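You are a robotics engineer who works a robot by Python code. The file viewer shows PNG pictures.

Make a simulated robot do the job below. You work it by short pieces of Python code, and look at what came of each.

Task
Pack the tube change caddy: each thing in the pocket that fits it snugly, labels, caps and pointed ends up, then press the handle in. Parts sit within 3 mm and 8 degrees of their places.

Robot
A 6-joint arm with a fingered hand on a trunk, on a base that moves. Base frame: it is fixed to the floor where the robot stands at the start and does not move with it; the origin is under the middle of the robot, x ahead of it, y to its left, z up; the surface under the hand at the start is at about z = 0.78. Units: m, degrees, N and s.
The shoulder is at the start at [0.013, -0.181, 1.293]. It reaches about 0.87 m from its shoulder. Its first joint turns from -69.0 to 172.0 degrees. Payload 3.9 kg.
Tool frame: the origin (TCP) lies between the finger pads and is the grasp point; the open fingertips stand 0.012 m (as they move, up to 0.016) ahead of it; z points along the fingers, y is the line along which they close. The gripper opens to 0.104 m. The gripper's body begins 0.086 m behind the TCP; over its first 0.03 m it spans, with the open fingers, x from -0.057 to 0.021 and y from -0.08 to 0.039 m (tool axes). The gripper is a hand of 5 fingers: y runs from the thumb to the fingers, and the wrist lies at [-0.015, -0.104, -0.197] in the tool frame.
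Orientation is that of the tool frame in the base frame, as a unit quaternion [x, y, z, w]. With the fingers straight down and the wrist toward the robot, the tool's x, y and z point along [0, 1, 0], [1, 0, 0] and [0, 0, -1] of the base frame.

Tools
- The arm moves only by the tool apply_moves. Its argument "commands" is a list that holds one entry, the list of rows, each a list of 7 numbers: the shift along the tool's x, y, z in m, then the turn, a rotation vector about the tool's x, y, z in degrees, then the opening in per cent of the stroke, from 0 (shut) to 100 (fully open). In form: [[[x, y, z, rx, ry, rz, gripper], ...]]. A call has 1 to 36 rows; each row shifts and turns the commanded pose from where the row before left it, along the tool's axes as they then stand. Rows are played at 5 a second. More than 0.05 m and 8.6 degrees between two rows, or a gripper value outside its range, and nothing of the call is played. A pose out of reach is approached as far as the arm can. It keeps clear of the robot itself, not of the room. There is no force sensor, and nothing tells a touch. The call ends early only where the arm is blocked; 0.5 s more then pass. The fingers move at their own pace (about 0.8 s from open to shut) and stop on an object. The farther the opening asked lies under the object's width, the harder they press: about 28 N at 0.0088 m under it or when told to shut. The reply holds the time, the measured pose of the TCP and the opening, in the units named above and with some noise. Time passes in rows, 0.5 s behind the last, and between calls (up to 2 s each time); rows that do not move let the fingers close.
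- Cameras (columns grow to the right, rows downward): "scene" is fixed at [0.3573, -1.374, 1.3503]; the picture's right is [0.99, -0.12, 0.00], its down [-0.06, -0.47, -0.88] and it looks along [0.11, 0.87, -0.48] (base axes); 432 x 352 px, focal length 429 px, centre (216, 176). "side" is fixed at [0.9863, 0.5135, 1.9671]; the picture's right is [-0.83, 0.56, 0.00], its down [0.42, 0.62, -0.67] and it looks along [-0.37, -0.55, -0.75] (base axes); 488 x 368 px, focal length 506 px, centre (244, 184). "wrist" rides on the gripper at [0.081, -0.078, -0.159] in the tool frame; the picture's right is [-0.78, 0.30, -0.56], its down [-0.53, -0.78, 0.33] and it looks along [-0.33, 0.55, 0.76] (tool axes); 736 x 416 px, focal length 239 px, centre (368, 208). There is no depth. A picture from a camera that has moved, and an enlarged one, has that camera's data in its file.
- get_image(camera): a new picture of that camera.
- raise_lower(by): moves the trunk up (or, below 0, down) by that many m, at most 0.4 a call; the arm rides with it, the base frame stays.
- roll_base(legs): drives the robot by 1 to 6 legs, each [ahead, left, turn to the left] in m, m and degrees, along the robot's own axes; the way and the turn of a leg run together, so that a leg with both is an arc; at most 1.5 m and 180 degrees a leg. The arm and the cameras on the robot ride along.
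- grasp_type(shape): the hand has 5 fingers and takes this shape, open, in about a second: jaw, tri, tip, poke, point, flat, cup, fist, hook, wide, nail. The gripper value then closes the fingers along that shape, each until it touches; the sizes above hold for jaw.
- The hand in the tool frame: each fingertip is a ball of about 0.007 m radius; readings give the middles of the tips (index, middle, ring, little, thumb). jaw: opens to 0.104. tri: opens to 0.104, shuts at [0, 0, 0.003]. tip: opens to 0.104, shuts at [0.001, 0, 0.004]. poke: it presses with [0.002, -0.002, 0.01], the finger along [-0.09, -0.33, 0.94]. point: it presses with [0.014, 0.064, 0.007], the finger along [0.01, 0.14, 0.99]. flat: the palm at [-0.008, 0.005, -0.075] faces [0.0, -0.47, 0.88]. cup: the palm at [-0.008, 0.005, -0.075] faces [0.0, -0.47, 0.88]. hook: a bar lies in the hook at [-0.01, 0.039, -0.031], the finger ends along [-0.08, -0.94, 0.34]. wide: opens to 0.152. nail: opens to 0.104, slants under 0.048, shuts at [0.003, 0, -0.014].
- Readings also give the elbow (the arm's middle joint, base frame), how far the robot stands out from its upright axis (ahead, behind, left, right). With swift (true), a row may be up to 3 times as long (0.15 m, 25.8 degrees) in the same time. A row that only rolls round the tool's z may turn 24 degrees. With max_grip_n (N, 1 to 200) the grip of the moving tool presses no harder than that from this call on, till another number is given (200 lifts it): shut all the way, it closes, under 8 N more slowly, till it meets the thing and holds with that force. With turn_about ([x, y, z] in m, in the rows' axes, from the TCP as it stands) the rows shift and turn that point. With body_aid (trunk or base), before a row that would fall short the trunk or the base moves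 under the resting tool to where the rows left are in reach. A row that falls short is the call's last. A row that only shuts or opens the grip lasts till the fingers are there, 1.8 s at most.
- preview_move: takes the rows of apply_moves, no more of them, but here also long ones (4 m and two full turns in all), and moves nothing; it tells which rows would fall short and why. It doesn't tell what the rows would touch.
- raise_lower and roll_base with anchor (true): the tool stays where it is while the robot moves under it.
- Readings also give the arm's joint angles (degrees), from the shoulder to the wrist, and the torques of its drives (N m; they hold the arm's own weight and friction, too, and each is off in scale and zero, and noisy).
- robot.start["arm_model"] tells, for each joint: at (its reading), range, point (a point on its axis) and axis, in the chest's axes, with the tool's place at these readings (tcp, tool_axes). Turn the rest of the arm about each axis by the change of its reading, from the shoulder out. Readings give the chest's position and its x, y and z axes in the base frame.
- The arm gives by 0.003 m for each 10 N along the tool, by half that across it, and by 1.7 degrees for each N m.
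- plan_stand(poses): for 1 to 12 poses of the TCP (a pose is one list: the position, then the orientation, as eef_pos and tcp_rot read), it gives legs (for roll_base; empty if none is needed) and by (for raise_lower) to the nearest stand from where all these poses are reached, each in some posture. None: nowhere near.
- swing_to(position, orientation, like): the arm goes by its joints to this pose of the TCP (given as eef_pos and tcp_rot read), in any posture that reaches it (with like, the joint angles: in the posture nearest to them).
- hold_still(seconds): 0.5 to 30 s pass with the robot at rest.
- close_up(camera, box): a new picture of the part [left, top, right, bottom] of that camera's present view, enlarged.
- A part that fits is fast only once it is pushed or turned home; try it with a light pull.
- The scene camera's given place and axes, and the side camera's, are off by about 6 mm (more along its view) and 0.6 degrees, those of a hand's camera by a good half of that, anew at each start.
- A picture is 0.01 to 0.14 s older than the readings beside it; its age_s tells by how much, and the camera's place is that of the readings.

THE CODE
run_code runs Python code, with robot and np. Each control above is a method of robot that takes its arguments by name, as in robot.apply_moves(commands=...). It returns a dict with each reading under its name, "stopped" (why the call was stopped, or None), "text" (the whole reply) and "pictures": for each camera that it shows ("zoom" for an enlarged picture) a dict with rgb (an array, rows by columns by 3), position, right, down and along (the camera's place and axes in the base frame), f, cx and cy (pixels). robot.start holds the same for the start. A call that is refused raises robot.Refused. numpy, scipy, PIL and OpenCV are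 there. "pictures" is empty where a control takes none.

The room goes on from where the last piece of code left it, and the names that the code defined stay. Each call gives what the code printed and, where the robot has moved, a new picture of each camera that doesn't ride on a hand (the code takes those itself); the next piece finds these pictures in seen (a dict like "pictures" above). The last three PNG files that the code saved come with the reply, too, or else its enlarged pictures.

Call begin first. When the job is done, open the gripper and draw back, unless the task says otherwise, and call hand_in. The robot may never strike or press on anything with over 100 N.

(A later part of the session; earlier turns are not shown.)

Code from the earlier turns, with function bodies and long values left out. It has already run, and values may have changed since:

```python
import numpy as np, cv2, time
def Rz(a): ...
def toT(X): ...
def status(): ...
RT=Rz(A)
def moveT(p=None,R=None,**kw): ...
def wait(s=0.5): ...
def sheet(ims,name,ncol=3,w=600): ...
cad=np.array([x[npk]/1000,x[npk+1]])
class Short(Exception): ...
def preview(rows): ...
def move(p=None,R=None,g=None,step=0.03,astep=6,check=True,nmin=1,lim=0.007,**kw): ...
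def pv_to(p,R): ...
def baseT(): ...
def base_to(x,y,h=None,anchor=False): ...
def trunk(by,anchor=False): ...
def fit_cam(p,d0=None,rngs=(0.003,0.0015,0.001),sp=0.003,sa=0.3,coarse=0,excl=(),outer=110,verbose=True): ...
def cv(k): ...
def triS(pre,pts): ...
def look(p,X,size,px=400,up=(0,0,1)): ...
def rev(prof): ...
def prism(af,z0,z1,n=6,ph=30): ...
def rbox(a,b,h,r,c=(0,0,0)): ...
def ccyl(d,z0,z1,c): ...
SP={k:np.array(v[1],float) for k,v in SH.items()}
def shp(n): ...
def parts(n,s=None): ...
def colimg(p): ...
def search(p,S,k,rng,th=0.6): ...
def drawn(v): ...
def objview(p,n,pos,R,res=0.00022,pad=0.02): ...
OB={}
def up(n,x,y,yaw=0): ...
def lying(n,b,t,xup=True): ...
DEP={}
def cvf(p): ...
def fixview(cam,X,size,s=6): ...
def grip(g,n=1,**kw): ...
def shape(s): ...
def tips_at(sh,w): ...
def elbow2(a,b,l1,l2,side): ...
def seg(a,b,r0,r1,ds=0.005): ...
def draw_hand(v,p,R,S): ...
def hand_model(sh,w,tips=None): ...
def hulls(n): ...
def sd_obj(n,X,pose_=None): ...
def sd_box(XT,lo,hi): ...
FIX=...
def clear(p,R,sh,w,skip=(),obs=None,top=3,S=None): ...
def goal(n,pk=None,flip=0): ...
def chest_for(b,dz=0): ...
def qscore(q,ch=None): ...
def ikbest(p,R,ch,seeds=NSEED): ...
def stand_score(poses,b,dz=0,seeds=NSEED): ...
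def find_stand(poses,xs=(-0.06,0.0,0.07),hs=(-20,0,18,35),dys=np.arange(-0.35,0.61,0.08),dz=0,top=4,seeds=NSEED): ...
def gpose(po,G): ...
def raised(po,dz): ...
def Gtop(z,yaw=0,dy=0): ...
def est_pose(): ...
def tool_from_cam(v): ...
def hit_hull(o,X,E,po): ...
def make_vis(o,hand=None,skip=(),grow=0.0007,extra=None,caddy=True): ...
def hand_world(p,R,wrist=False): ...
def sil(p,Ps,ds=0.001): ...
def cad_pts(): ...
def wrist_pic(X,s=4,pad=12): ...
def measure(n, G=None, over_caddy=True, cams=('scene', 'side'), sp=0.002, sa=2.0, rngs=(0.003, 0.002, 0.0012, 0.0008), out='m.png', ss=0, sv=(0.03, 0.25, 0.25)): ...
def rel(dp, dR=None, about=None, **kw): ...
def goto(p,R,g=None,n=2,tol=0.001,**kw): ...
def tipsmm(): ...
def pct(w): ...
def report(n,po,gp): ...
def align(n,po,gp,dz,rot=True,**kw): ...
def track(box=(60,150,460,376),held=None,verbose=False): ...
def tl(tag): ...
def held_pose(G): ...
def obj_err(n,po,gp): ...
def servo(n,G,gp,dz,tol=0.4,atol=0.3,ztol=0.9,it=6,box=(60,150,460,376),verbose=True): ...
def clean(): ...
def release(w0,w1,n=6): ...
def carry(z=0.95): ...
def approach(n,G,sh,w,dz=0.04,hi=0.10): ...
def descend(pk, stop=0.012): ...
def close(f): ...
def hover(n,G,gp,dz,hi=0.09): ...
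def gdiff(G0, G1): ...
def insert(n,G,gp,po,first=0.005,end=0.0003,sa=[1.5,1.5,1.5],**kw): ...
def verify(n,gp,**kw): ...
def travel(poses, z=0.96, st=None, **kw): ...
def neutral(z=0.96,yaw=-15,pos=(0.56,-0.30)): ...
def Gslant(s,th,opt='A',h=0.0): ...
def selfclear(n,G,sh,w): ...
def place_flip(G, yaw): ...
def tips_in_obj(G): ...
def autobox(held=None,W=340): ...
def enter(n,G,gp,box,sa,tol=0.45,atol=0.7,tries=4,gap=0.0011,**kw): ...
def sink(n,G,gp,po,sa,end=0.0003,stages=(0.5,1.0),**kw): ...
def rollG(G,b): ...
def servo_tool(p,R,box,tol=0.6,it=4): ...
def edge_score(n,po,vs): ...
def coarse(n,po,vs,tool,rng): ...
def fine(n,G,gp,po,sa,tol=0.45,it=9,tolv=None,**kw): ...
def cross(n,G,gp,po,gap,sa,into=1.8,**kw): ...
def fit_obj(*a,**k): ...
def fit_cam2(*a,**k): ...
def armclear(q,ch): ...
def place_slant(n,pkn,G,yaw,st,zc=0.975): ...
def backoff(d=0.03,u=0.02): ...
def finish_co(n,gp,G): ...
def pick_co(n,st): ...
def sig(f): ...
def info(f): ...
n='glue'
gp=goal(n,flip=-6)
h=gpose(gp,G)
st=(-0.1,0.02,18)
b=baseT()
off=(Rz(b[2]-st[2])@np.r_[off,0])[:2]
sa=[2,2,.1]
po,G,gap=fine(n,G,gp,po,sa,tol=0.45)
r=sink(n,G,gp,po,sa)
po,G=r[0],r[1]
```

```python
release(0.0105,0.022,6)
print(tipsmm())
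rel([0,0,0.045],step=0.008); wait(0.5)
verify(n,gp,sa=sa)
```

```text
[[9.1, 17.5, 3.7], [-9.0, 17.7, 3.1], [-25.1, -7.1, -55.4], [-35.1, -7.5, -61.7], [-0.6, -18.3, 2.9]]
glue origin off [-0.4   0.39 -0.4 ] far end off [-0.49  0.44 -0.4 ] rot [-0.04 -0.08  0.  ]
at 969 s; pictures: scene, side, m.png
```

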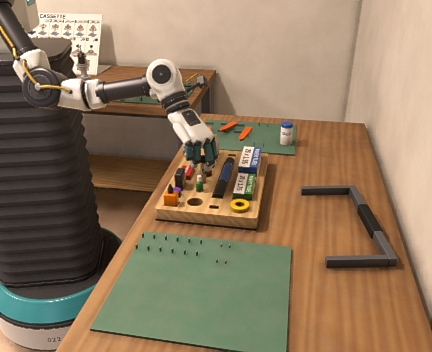

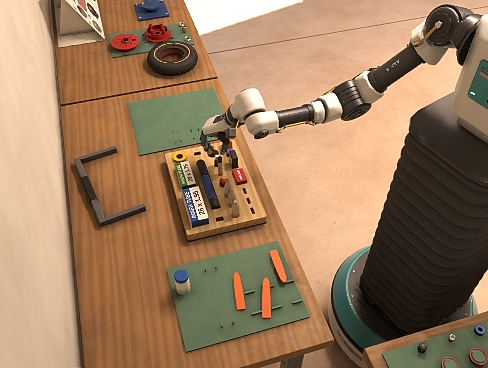

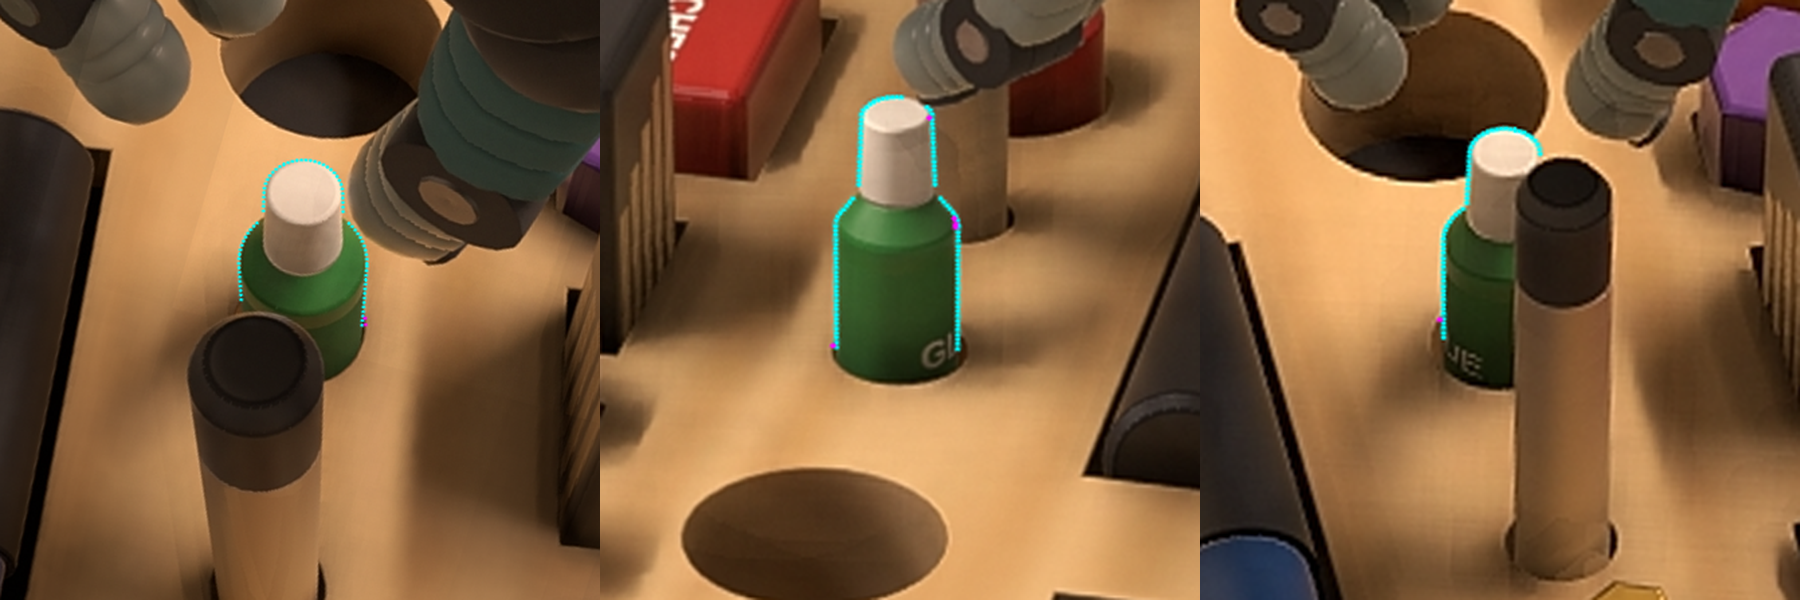

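```python
carry(0.975)
n='talc'
for z in [0.056,0.061,0.066]:
    G=Gtop(z,0); print(z,'self',selfclear(n,G,'tri',0.033))
    for yaw in [-75,-60,-45,-30,-15]:
        gp=goal(n,flip=yaw); h=gpose(gp,G)
        print('  place',yaw,clear(h[0],h[1],'tri',0.042,skip=(n,),top=2))
for yaw in [-45,-20,0]:
    Gp=Gtop(0.063,yaw); pk=gpose(OB[n],Gp)
    print('pick',yaw,clear(pk[0],pk[1],'tri',0.06,skip=(n,),top=2), find_stand([pk,raised(pk,0.1)],xs=(0.0,0.06),hs=(18,35),top=2))
```

```text
0.056 self (6.2, 'f4')
  place -75 [(5.7, 'glue', 'f4'), (7.8, 'oil', 'f3')]
  place -60 [(12.8, 'glue', 'f4'), (14.1, 'oil', 'f3')]
  place -45 [(10.1, 'hex', 't4'), (16.5, 'multi', 'f4')]
  place -30 [(6.4, 'hex', 't4'), (16.6, 'caddy', 't1')]
  place -15 [(5.2, 'hex', 't4'), (9.9, 'oil', 't4')]
0.061 self (8.3, 'f4')
  place -75 [(7.3, 'glue', 'f4'), (9.6, 'oil', 'f3')]
  place -60 [(13.5, 'glue', 'f4'), (15.9, 'oil', 'f3')]
  place -45 [(11.3, 'hex', 't4'), (17.7, 'multi', 'f4')]
  place -30 [(8.0, 'hex', 't4'), (17.6, 'oil', 't4')]
  place -15 [(7.3, 'hex', 't4'), (10.9, 'oil', 't4')]
0.066 self (10.4, 'f0')
  place -75 [(9.8, 'glue', 't4'), (11.3, 'oil', 'f3')]
  place -60 [(15.1, 'glue', 't4'), (17.7, 'hex', 't4')]
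  place -45 [(12.6, 'hex', 't4'), (18.9, 'multi', 'f4')]
  place -30 [(12.3, 'hex', 't4'), (18.8, 'oil', 't4')]
  place -15 [(12.2, 'oil', 't4'), (12.3, 'hex', 't4')]
pick -45 [(51.8, 'matL', 't1'), (56.8, 'table', 't1')] [(21.2, (0.06, 0.05, 35), [[41, 3, 46, -34, -80, 82], [43, 4, 61, -33, -94, 72]]), (np.float64(3.5), (0.06, -0.03, 35), [[56, -3, 18, -41, -72, 95], [53, -3, 43, -39, -89, 81]])]
pick -20 [(51.8, 'matL', 't1'), (56.8, 'table', 't1')] [(np.float64(23.0), (0.06, 0.05, 35), [[32, 6, 62, -25, -71, 56], [36, 7, 75, -23, -86, 49]]), (21.4, (0.06, -0.03, 35), [[42, -1, 45, -34, -67, 64], [44, -2, 61, -31, -82, 54]])]
pick 0 [(52.0, 'matL', 't1'), (56.8, 'table', 't1')] [(np.float64(28.5), (0.0, 0.05, 35), [[41, 11, 47, -11, -56, 33], [43, 13, 63, -8, -73, 29]]), (np.float64(23.9), (0.06, -0.03, 35), [[37, 1, 56, -22, -62, 40], [40, 1, 70, -19, -78, 33]])]
at 971 s; pictures: scene, side
```

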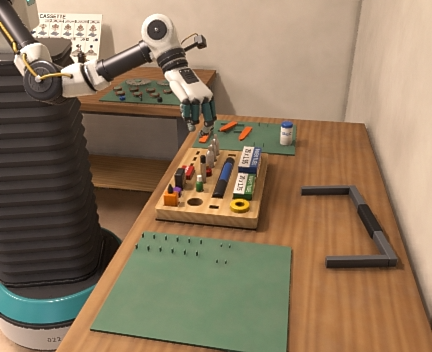

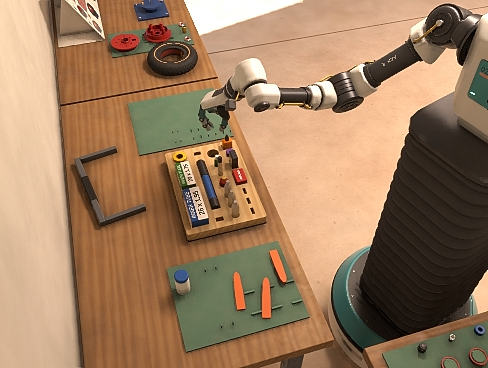

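```python
G=Gtop(0.064,-20); pk=gpose(OB[n],G)
neutral(0.975,-20,(0.60,-0.3))
base_to(0.06,0.04,35); status()
approach(n,G,'tri',0.058,dz=0.035)
status()
po,_=measure(n,None,over_caddy=False,sa=[2,2,.1])
print(toT(po[0])*1000, toT(OB[n][0])*1000)
```

```text
t 976.0 T-pos [0.7195 0.1436 0.9713] w 0.0231 q [ 34.5   4.3  85.4  -7.9 -83.9  17.1] base [0.0646, 0.0193, 18.1] trunk [-0.396, 0.061]
clear [(52.8, 'matL', 't1'), (57.8, 'table', 't1'), (78.6, 'levC', 'f4')]
t 981.7 T-pos [0.7443 0.084  0.886 ] w 0.0568 q [ 33.4   5.2  66.9 -25.6 -77.4  54. ] base [0.0646, 0.0193, 18.1] trunk [-0.396, 0.061]
[745.9778  84.3523 787.8257] [745.6074  84.9281 786.9932]
at 982 s; pictures: scene, side, m.png
```

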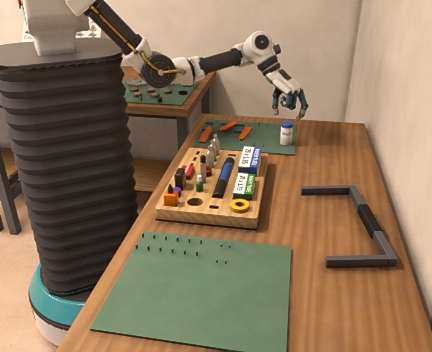

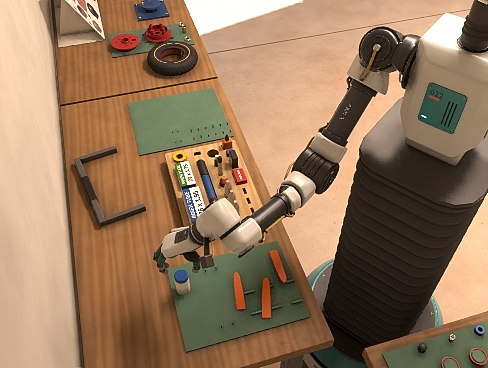

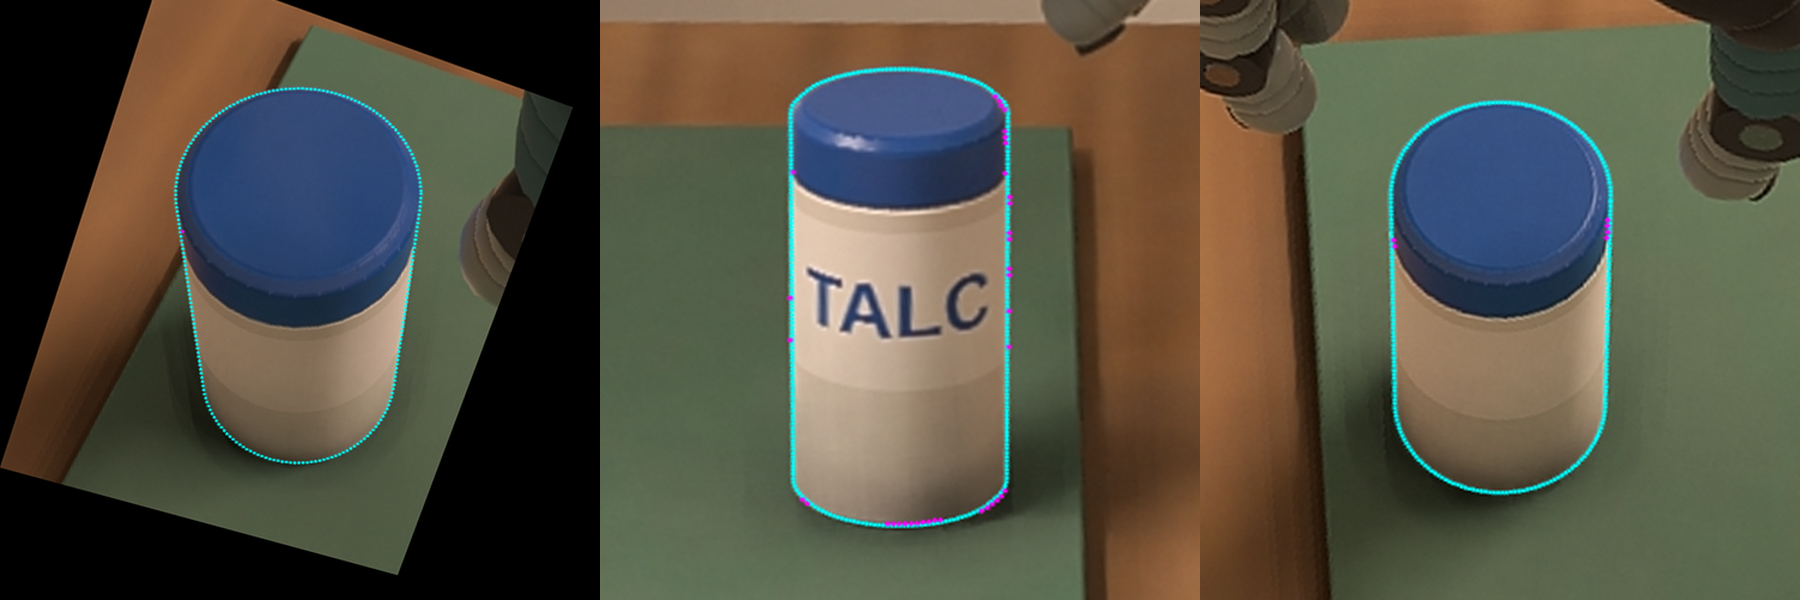

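```python
OB[n]=(np.r_[(po[0][:2]*0.7+OB[n][0][:2]*0.3),OB[n][0][2]],OB[n][1])
G=Gtop(0.0635,-20); pk=gpose(OB[n],G)
descend(pk)
close(12)
rel([0,0,0.004],step=0.002); rel([0,0,0.026],step=0.01); wait(0.5)
po,G=measure(n,G,over_caddy=False,sa=[2,2,.1])
print(G[0]*1000, tips_in_obj(G)); print(toT(po[0])*1000, RT.T@po[1][:,2])
for fl in [-40,-35,-30,-25,-20]:
    g_=goal(n,flip=fl); h_=gpose(g_,G); print(fl,clear(h_[0],h_[1],'tri',0.042,skip=(n,),top=3))
gp=goal(n,flip=-32); h=gpose(gp,G)
print(find_stand([h,raised(h,0.12)],xs=(-0.1,-0.06,0.0,0.06),hs=(0,18,35),top=5))
```

```text
at pick, off [0.8 1.2 0.8] corr [ 0.1 -1.6  0.1]
w 0.0286 [[10.1, 18.0, 4.2], [-9.0, 21.4, 4.3], [-25.1, -6.6, -61.4], [-35.7, -8.0, -67.9], [0.5, -24.0, 2.5]]
[ 1.5053  1.2623 63.436 ] [[21.8, 4.5, 58.9], [-20.9, 9.9, 61.0]]
[744.7115  84.4212 814.7057] [-0.0111 -0.0182  0.9998]
-40 [(13.4, 'glue', 'f4'), (18.9, 'hex', 't4'), (19.9, 'oil', 'f3')]
-35 [(15.4, 'glue', 'f4'), (16.9, 'hex', 't4'), (20.4, 'multi', 'f4')]
-30 [(15.3, 'hex', 't4'), (17.9, 'glue', 'f4'), (19.7, 'multi', 'f4')]
-25 [(13.4, 'hex', 't4'), (19.3, 'multi', 'f4'), (21.0, 'glue', 'f4')]
-20 [(12.7, 'hex', 't4'), (19.1, 'multi', 'f4'), (24.0, 'glue', 't4')]
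[(28.9, (-0.06, 0.01, 0), [[40, 6, 49, -26, -66, 54], [43, 7, 66, -23, -84, 45]]), (28.4, (-0.1, 0.05, 18), [[30, 30, 54, -7, -68, 60], [32, 35, 71, -1, -87, 55]]), (np.float64(27.4), (-0.06, 0.05, 0), [[41, 10, 45, -22, -63, 52], [45, 11, 63, -19, -82, 44]]), (25.3, (-0.1, 0.01, 18), [[30, 26, 58, -10, -71, 62], [33, 31, 74, -6, -90, 55]]), (24.3, (0.0, 0.05, 0), [[28, 12, 69, -18, -72, 50], [33, 14, 83, -15, -91, 43]])]
at 992 s; pictures: scene, side, m.png
```

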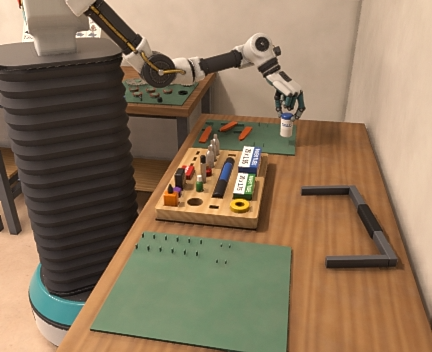

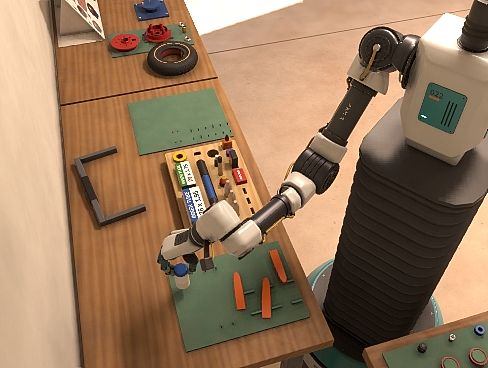

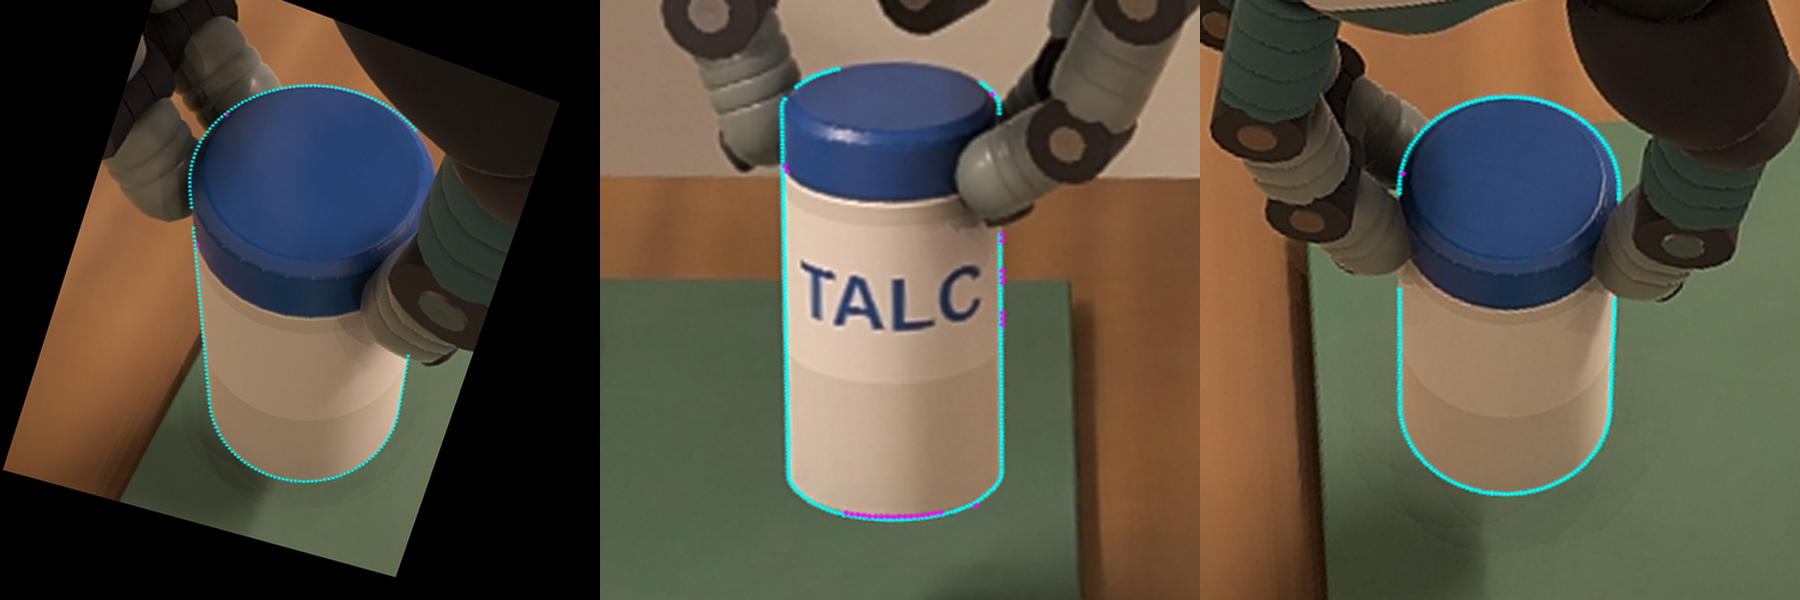

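```python
st=(-0.07,0.02,10)
print(stand_score([h,raised(h,0.13)],st))
carry(0.99)
b=baseT()
off=toT(h[0])[:2]-np.array(st[:2]); off=(Rz(b[2]-st[2])@np.r_[off,0])[:2]
print(b[0]+off[0],b[1]+off[1])
moveT([b[0]+off[0],b[1]+off[1],0.99],Rz(b[2]-st[2])@h[1],astep=5,step=0.02)
base_to(*st); status()
hover(n,G,gp,DEP[n]+0.010); wait(0.5)
po,G=measure(n,G,sa=[2,2,.1]); report(n,po,gp)
```

```text
(24.61163965421082, [array([ 32.0137,  18.0233,  58.502 , -15.8863, -70.6692,  57.108 ]), array([ 36.9671,  21.3223,  74.8488, -12.1533, -90.3884,  49.1809])])
0.7816127602470316 -0.03309658032675193
t 998.6 T-pos [ 0.5553 -0.3517  0.9889] w 0.0267 q [ 36.9  21.   77.4 -12.4 -92.6  48.3] base [-0.0559, 0.0411, -7.7] trunk [-0.396, 0.061]
talc origin off [ 0.11  0.7  37.91] far end off [ 1.05  0.11 37.9 ] rot [0.49 0.78 0.09]
at 1003 s; pictures: scene, side, m.png
```

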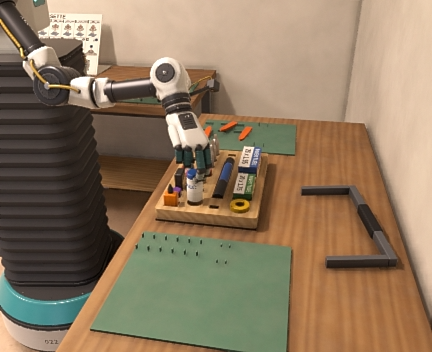

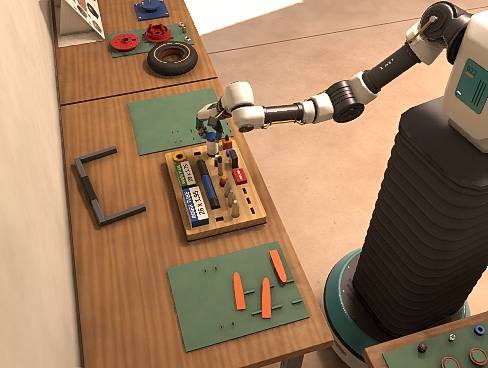

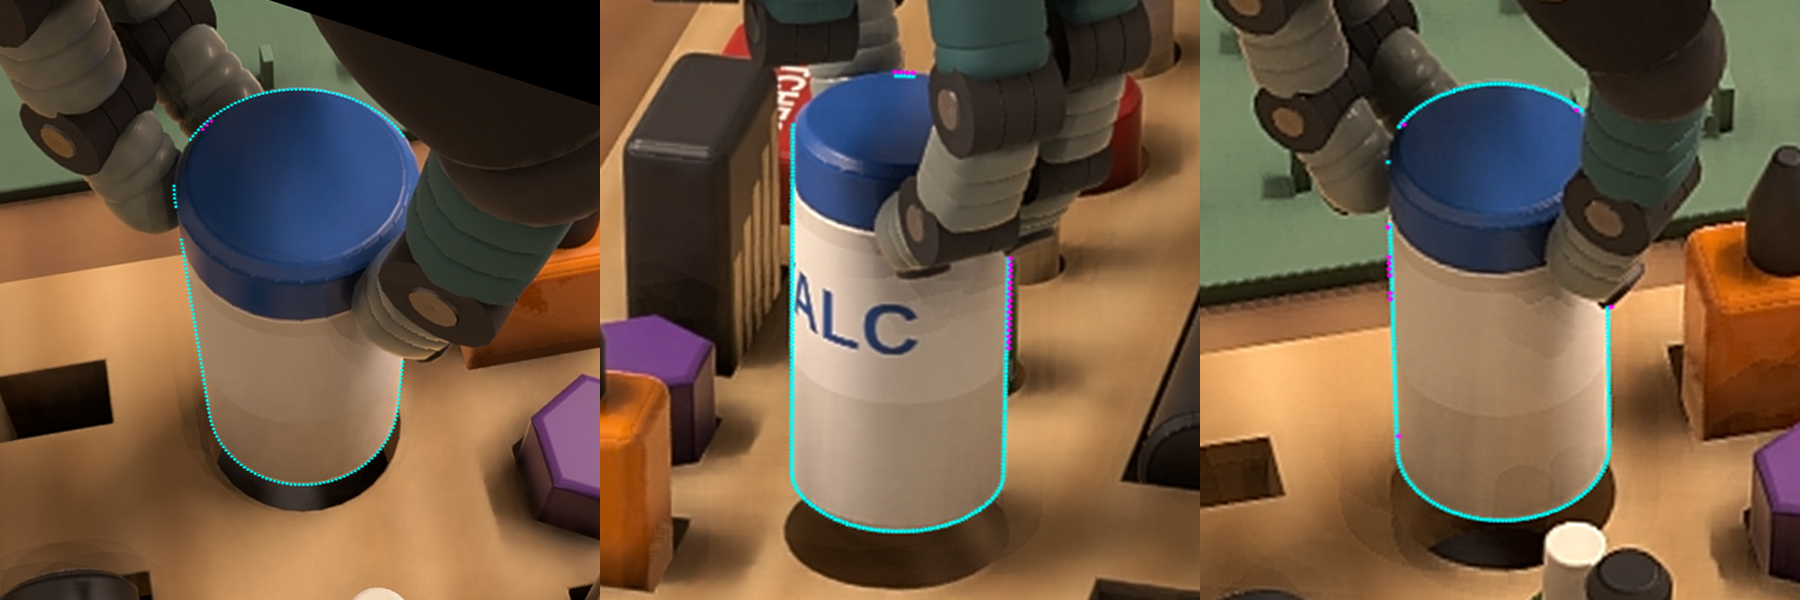

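```python
print(tipsmm(), G[0]*1000)
align(n,po,gp,DEP[n]+0.003,rot=True); wait(0.5)
po,G=measure(n,G,sa=sa); report(n,po,gp)
po,G,gap=fine(n,G,gp,po,sa,tol=0.45)
print(gap,tipsmm())
```

```text
[[9.5, 17.3, 4.4], [-8.9, 20.8, 4.2], [-25.2, -5.8, -65.0], [-37.0, -6.5, -70.2], [1.4, -24.4, 2.8]] [ 1.1812  1.2101 64.3796]
talc origin off [-2.58 -2.8  31.49] far end off [-0.15 -0.24 31.4 ] rot [-2.14  2.03 -0.02]
  fine [-2.58 -2.8 ] gap 3.49 [-2.13  2.03  0.  ] w 0.0267
  fine [-0.71  0.18] gap 4.15 [0.14 0.1  0.  ] w 0.0264
  fine [0.13 0.18] gap 1.82 [0.17 0.13 0.  ] w 0.0264
1.8150535413964377 [[7.9, 17.5, 4.1], [-10.1, 20.1, 3.1], [-25.2, -5.8, -65.0], [-37.0, -6.5, -70.2], [0.7, -23.8, 3.5]]
at 1006 s; pictures: scene, side, m.png
```

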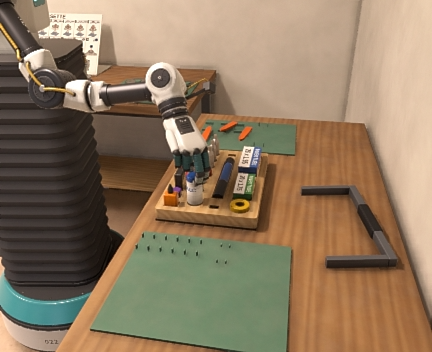

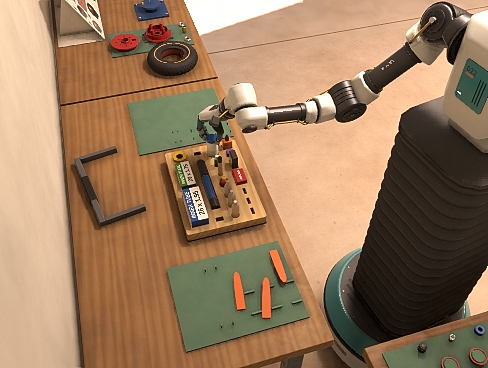

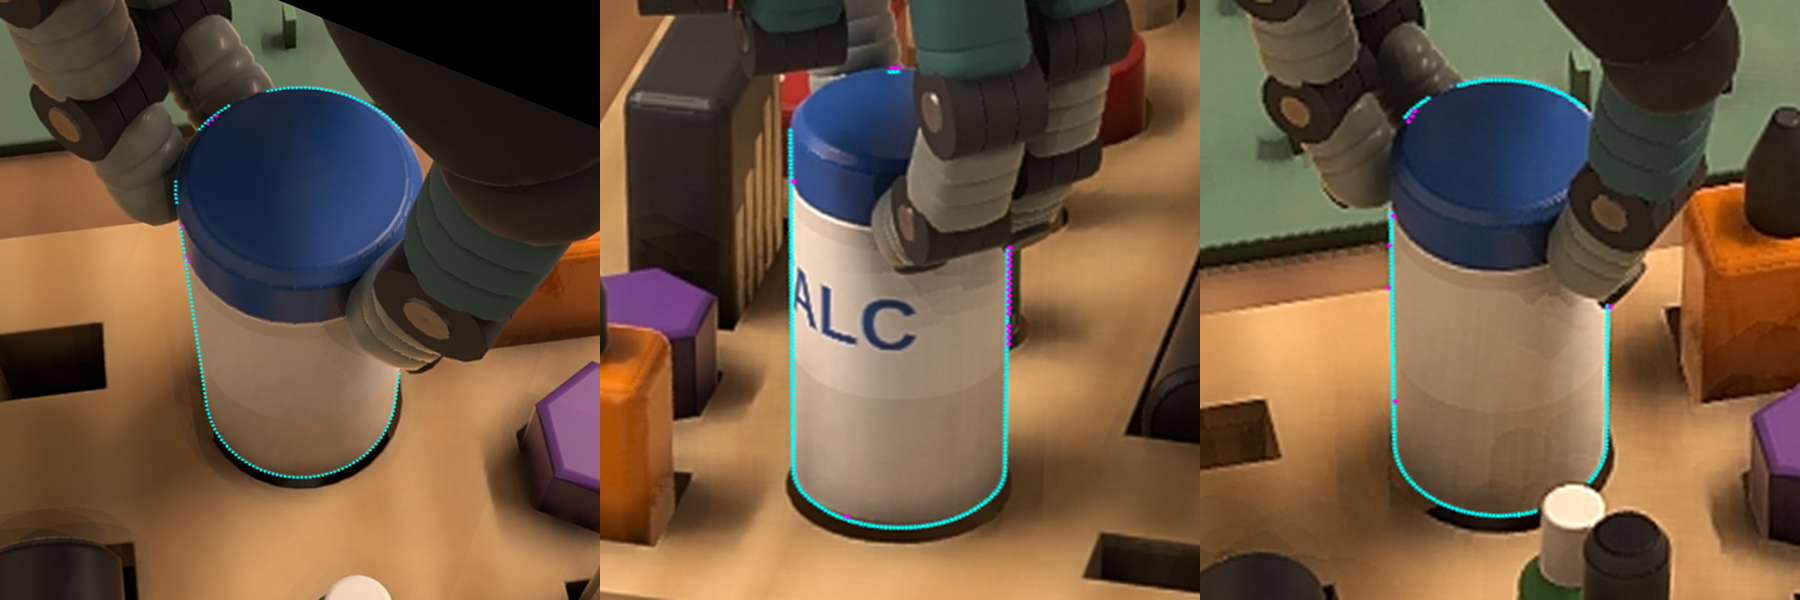

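```python
r=cross(n,G,gp,po,gap,sa)
po,G=r[0],r[1]
e=obj_err(n,po,gp); print(e)
if (cad[0]-po[0][2])>0.0006:
    r=sink(n,G,gp,po,sa); po,G=r[0],r[1]
report(n,po,gp)
```

```text
cross [1.23 1.12] gap -1.55 [ 0.81 -0.66  0.  ] if rigid [ 0.06 -0.28 -2.25] [[21.4, 3.8, 60.2], [-21.1, 8.3, 60.3]]
(array([ 1.2307,  1.1154, 26.4529]), array([ 0.8084, -0.6646,  0.    ]))
 sink [ 1.36 -0.07 13.38] [ 1.29 -1.13  0.  ] slip [ 1.61 -0.21 -0.02] [0.09 1.38 0.  ] w 0.0268
 sink [0.57 0.01 1.31] [-0.45 -0.74  0.  ] slip [0.2  0.49 0.16] [-0.47  0.23  0.01] w 0.0268
talc origin off [0.57 0.01 1.31] far end off [-0.32  0.55  1.31] rot [-0.45 -0.74 -0.01]
at 1012 s; pictures: scene, side, m.png
```

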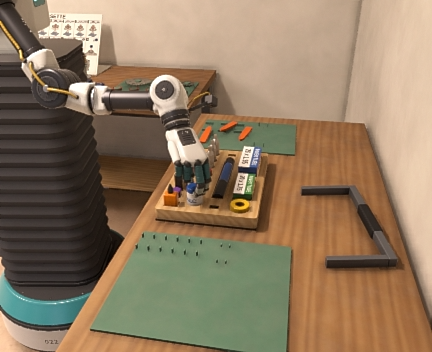

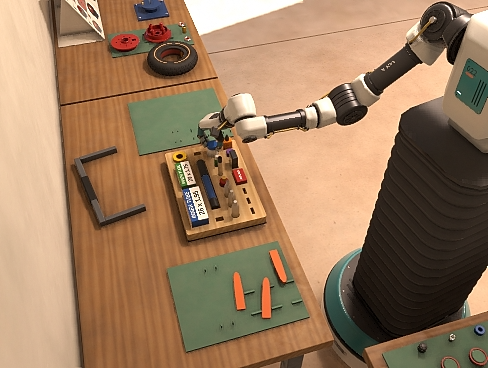

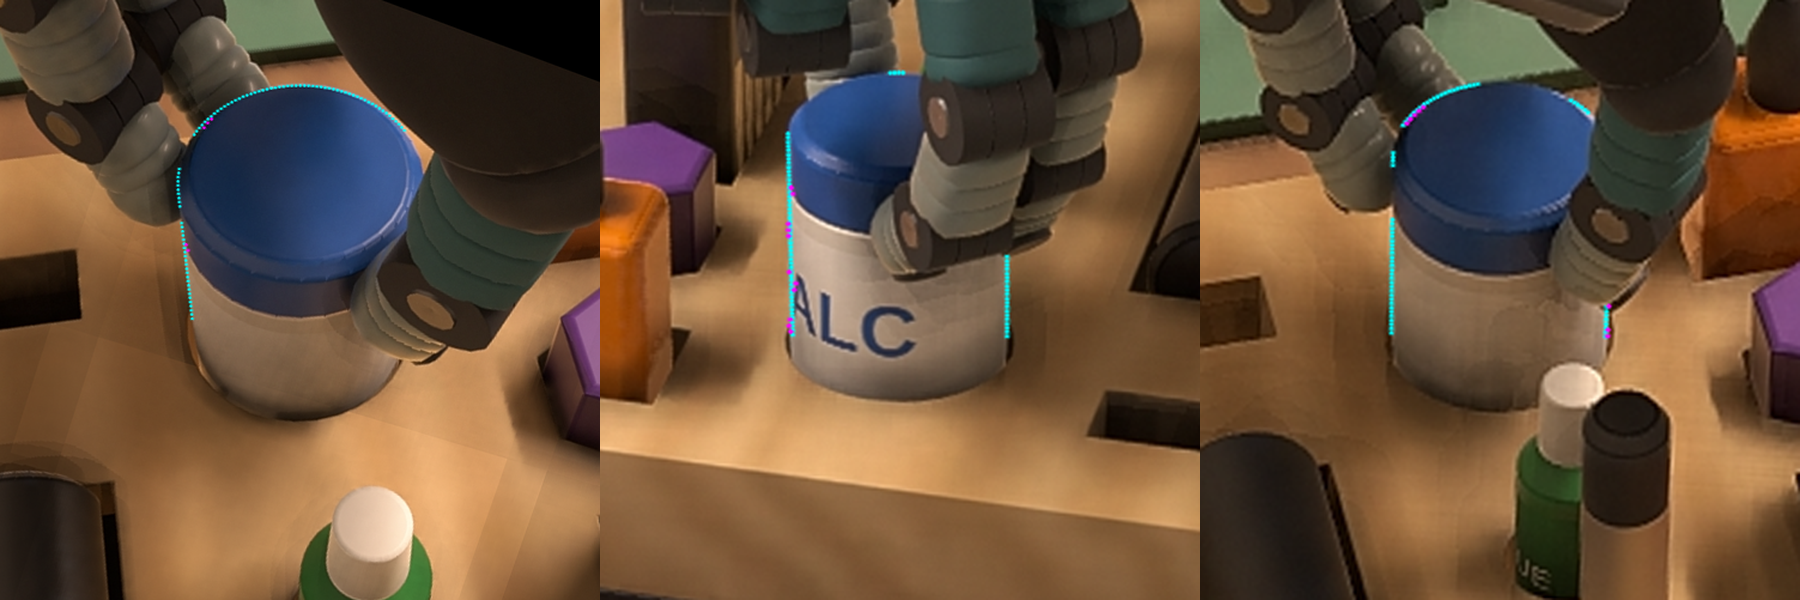

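```python
rel([0,0,-0.0013],check=False); wait(0.5)
release(0.027,0.042,7)
rel([0,0,0.035],step=0.008); wait(0.5)
verify(n,gp,sa=sa)
carry(0.975)
print(SP['levA'] if 'levA' in SP else SP.keys())
for k in ['levA','levB','levC']: print(k,toT(OB[k][0])*1000,(RT.T@OB[k][1]).round(3).tolist())
print({k:v for k,v in FIX.items() if 'rail' in k})
```

```text
talc origin off [0.02 0.5  0.85] far end off [-0.4   0.42  0.85] rot [ 0.07 -0.35 -0.  ]
dict_keys(['infl', 'oil', 'hex', 'multi', 'patch', 'tubeL', 'tubeS', 'talc', 'glue', 'tape', 'pump', 'co', 'gauge', 'lev', 'handle'])
levA [481.0481  39.705  790.6063] [[-0.024, 0.999, 0.035], [-0.071, -0.037, 0.997], [0.997, 0.021, 0.072]]
levB [561.9559 229.082  789.3715] [[0.035, -0.955, -0.295], [0.095, 0.297, -0.95], [0.995, 0.005, 0.101]]
levC [616.5722 188.4507 789.6704] [[-0.004, -0.988, -0.155], [0.003, 0.155, -0.988], [1.0, -0.005, 0.002]]
{'rail0': ([0.45749999999999996, 0.2065, 0.78], [0.4855, 0.2115, 0.795]), 'rail1': ([0.513, 0.2065, 0.78], [0.541, 0.2115, 0.795]), 'rail2': ([0.5683, 0.2065, 0.78], [0.5963, 0.2115, 0.795]), 'rail3': ([0.45749999999999996, 0.144, 0.78], [0.4855, 0.149, 0.795]), 'rail4': ([0.513, 0.144, 0.78], [0.541, 0.149, 0.795]), 'rail5': ([0.5683, 0.144, 0.78], [0.5963, 0.149, 0.795])}
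at 1019 s; pictures: scene, side, m.png
```

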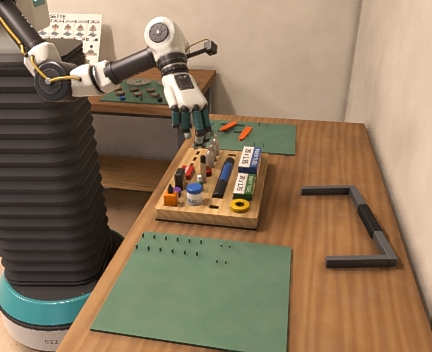

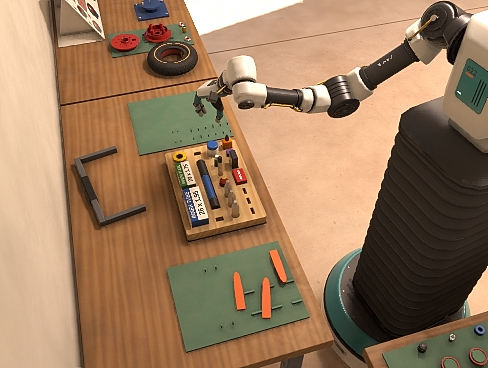

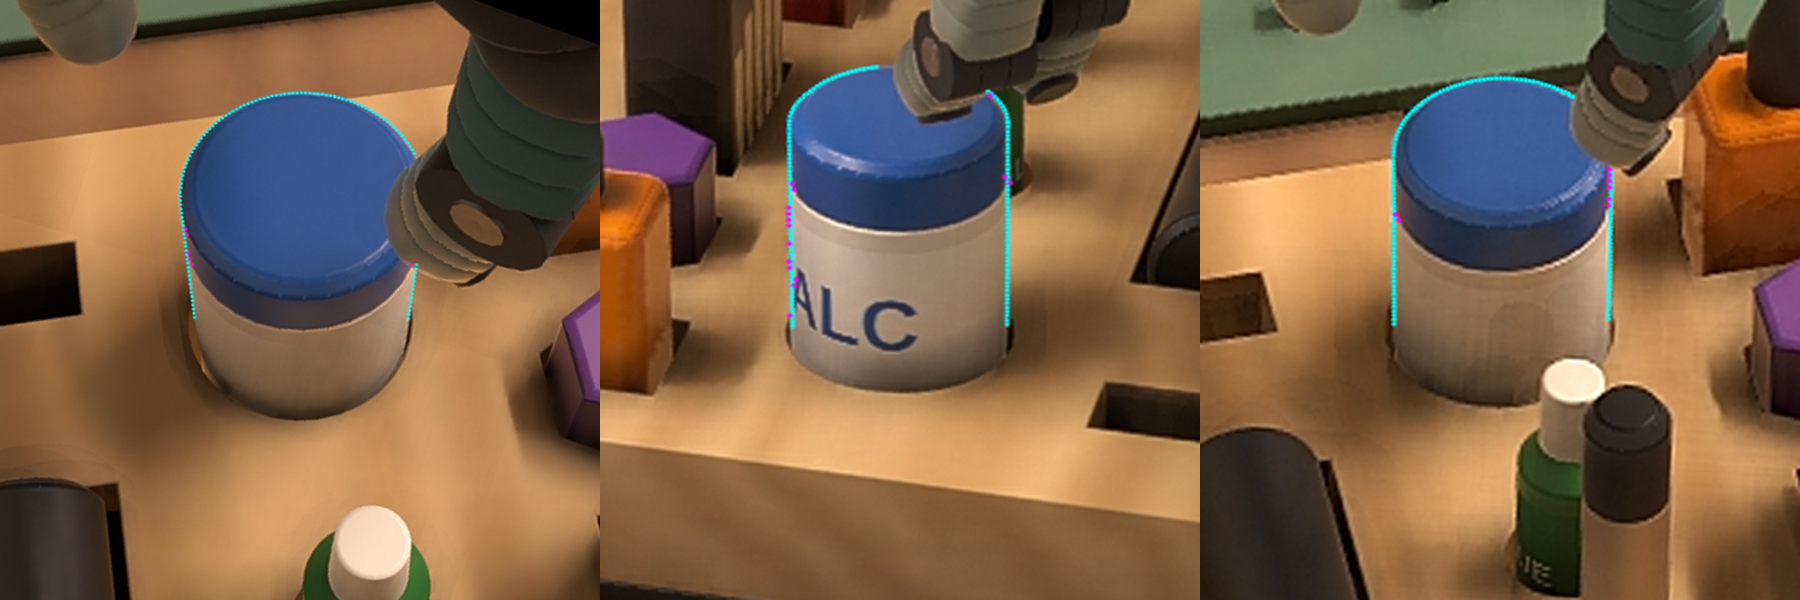

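```python
print(SP['lev'])
ims=[]
for cam in ['scene','side']:
    for k in ['levA','levB','levC']:
        c=OB[k][0]+OB[k][1][:,2]*0.056
        v=fixview(cam,c,0.14)
        ims.append(v['rgb'] if isinstance(v,dict) else v)
sheet(ims,'levs.png',3,600)
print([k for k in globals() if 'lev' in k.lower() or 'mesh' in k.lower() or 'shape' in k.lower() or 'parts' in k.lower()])
```

```text
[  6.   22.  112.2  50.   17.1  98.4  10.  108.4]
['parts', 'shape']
at 1019 s; pictures: levs.png
```

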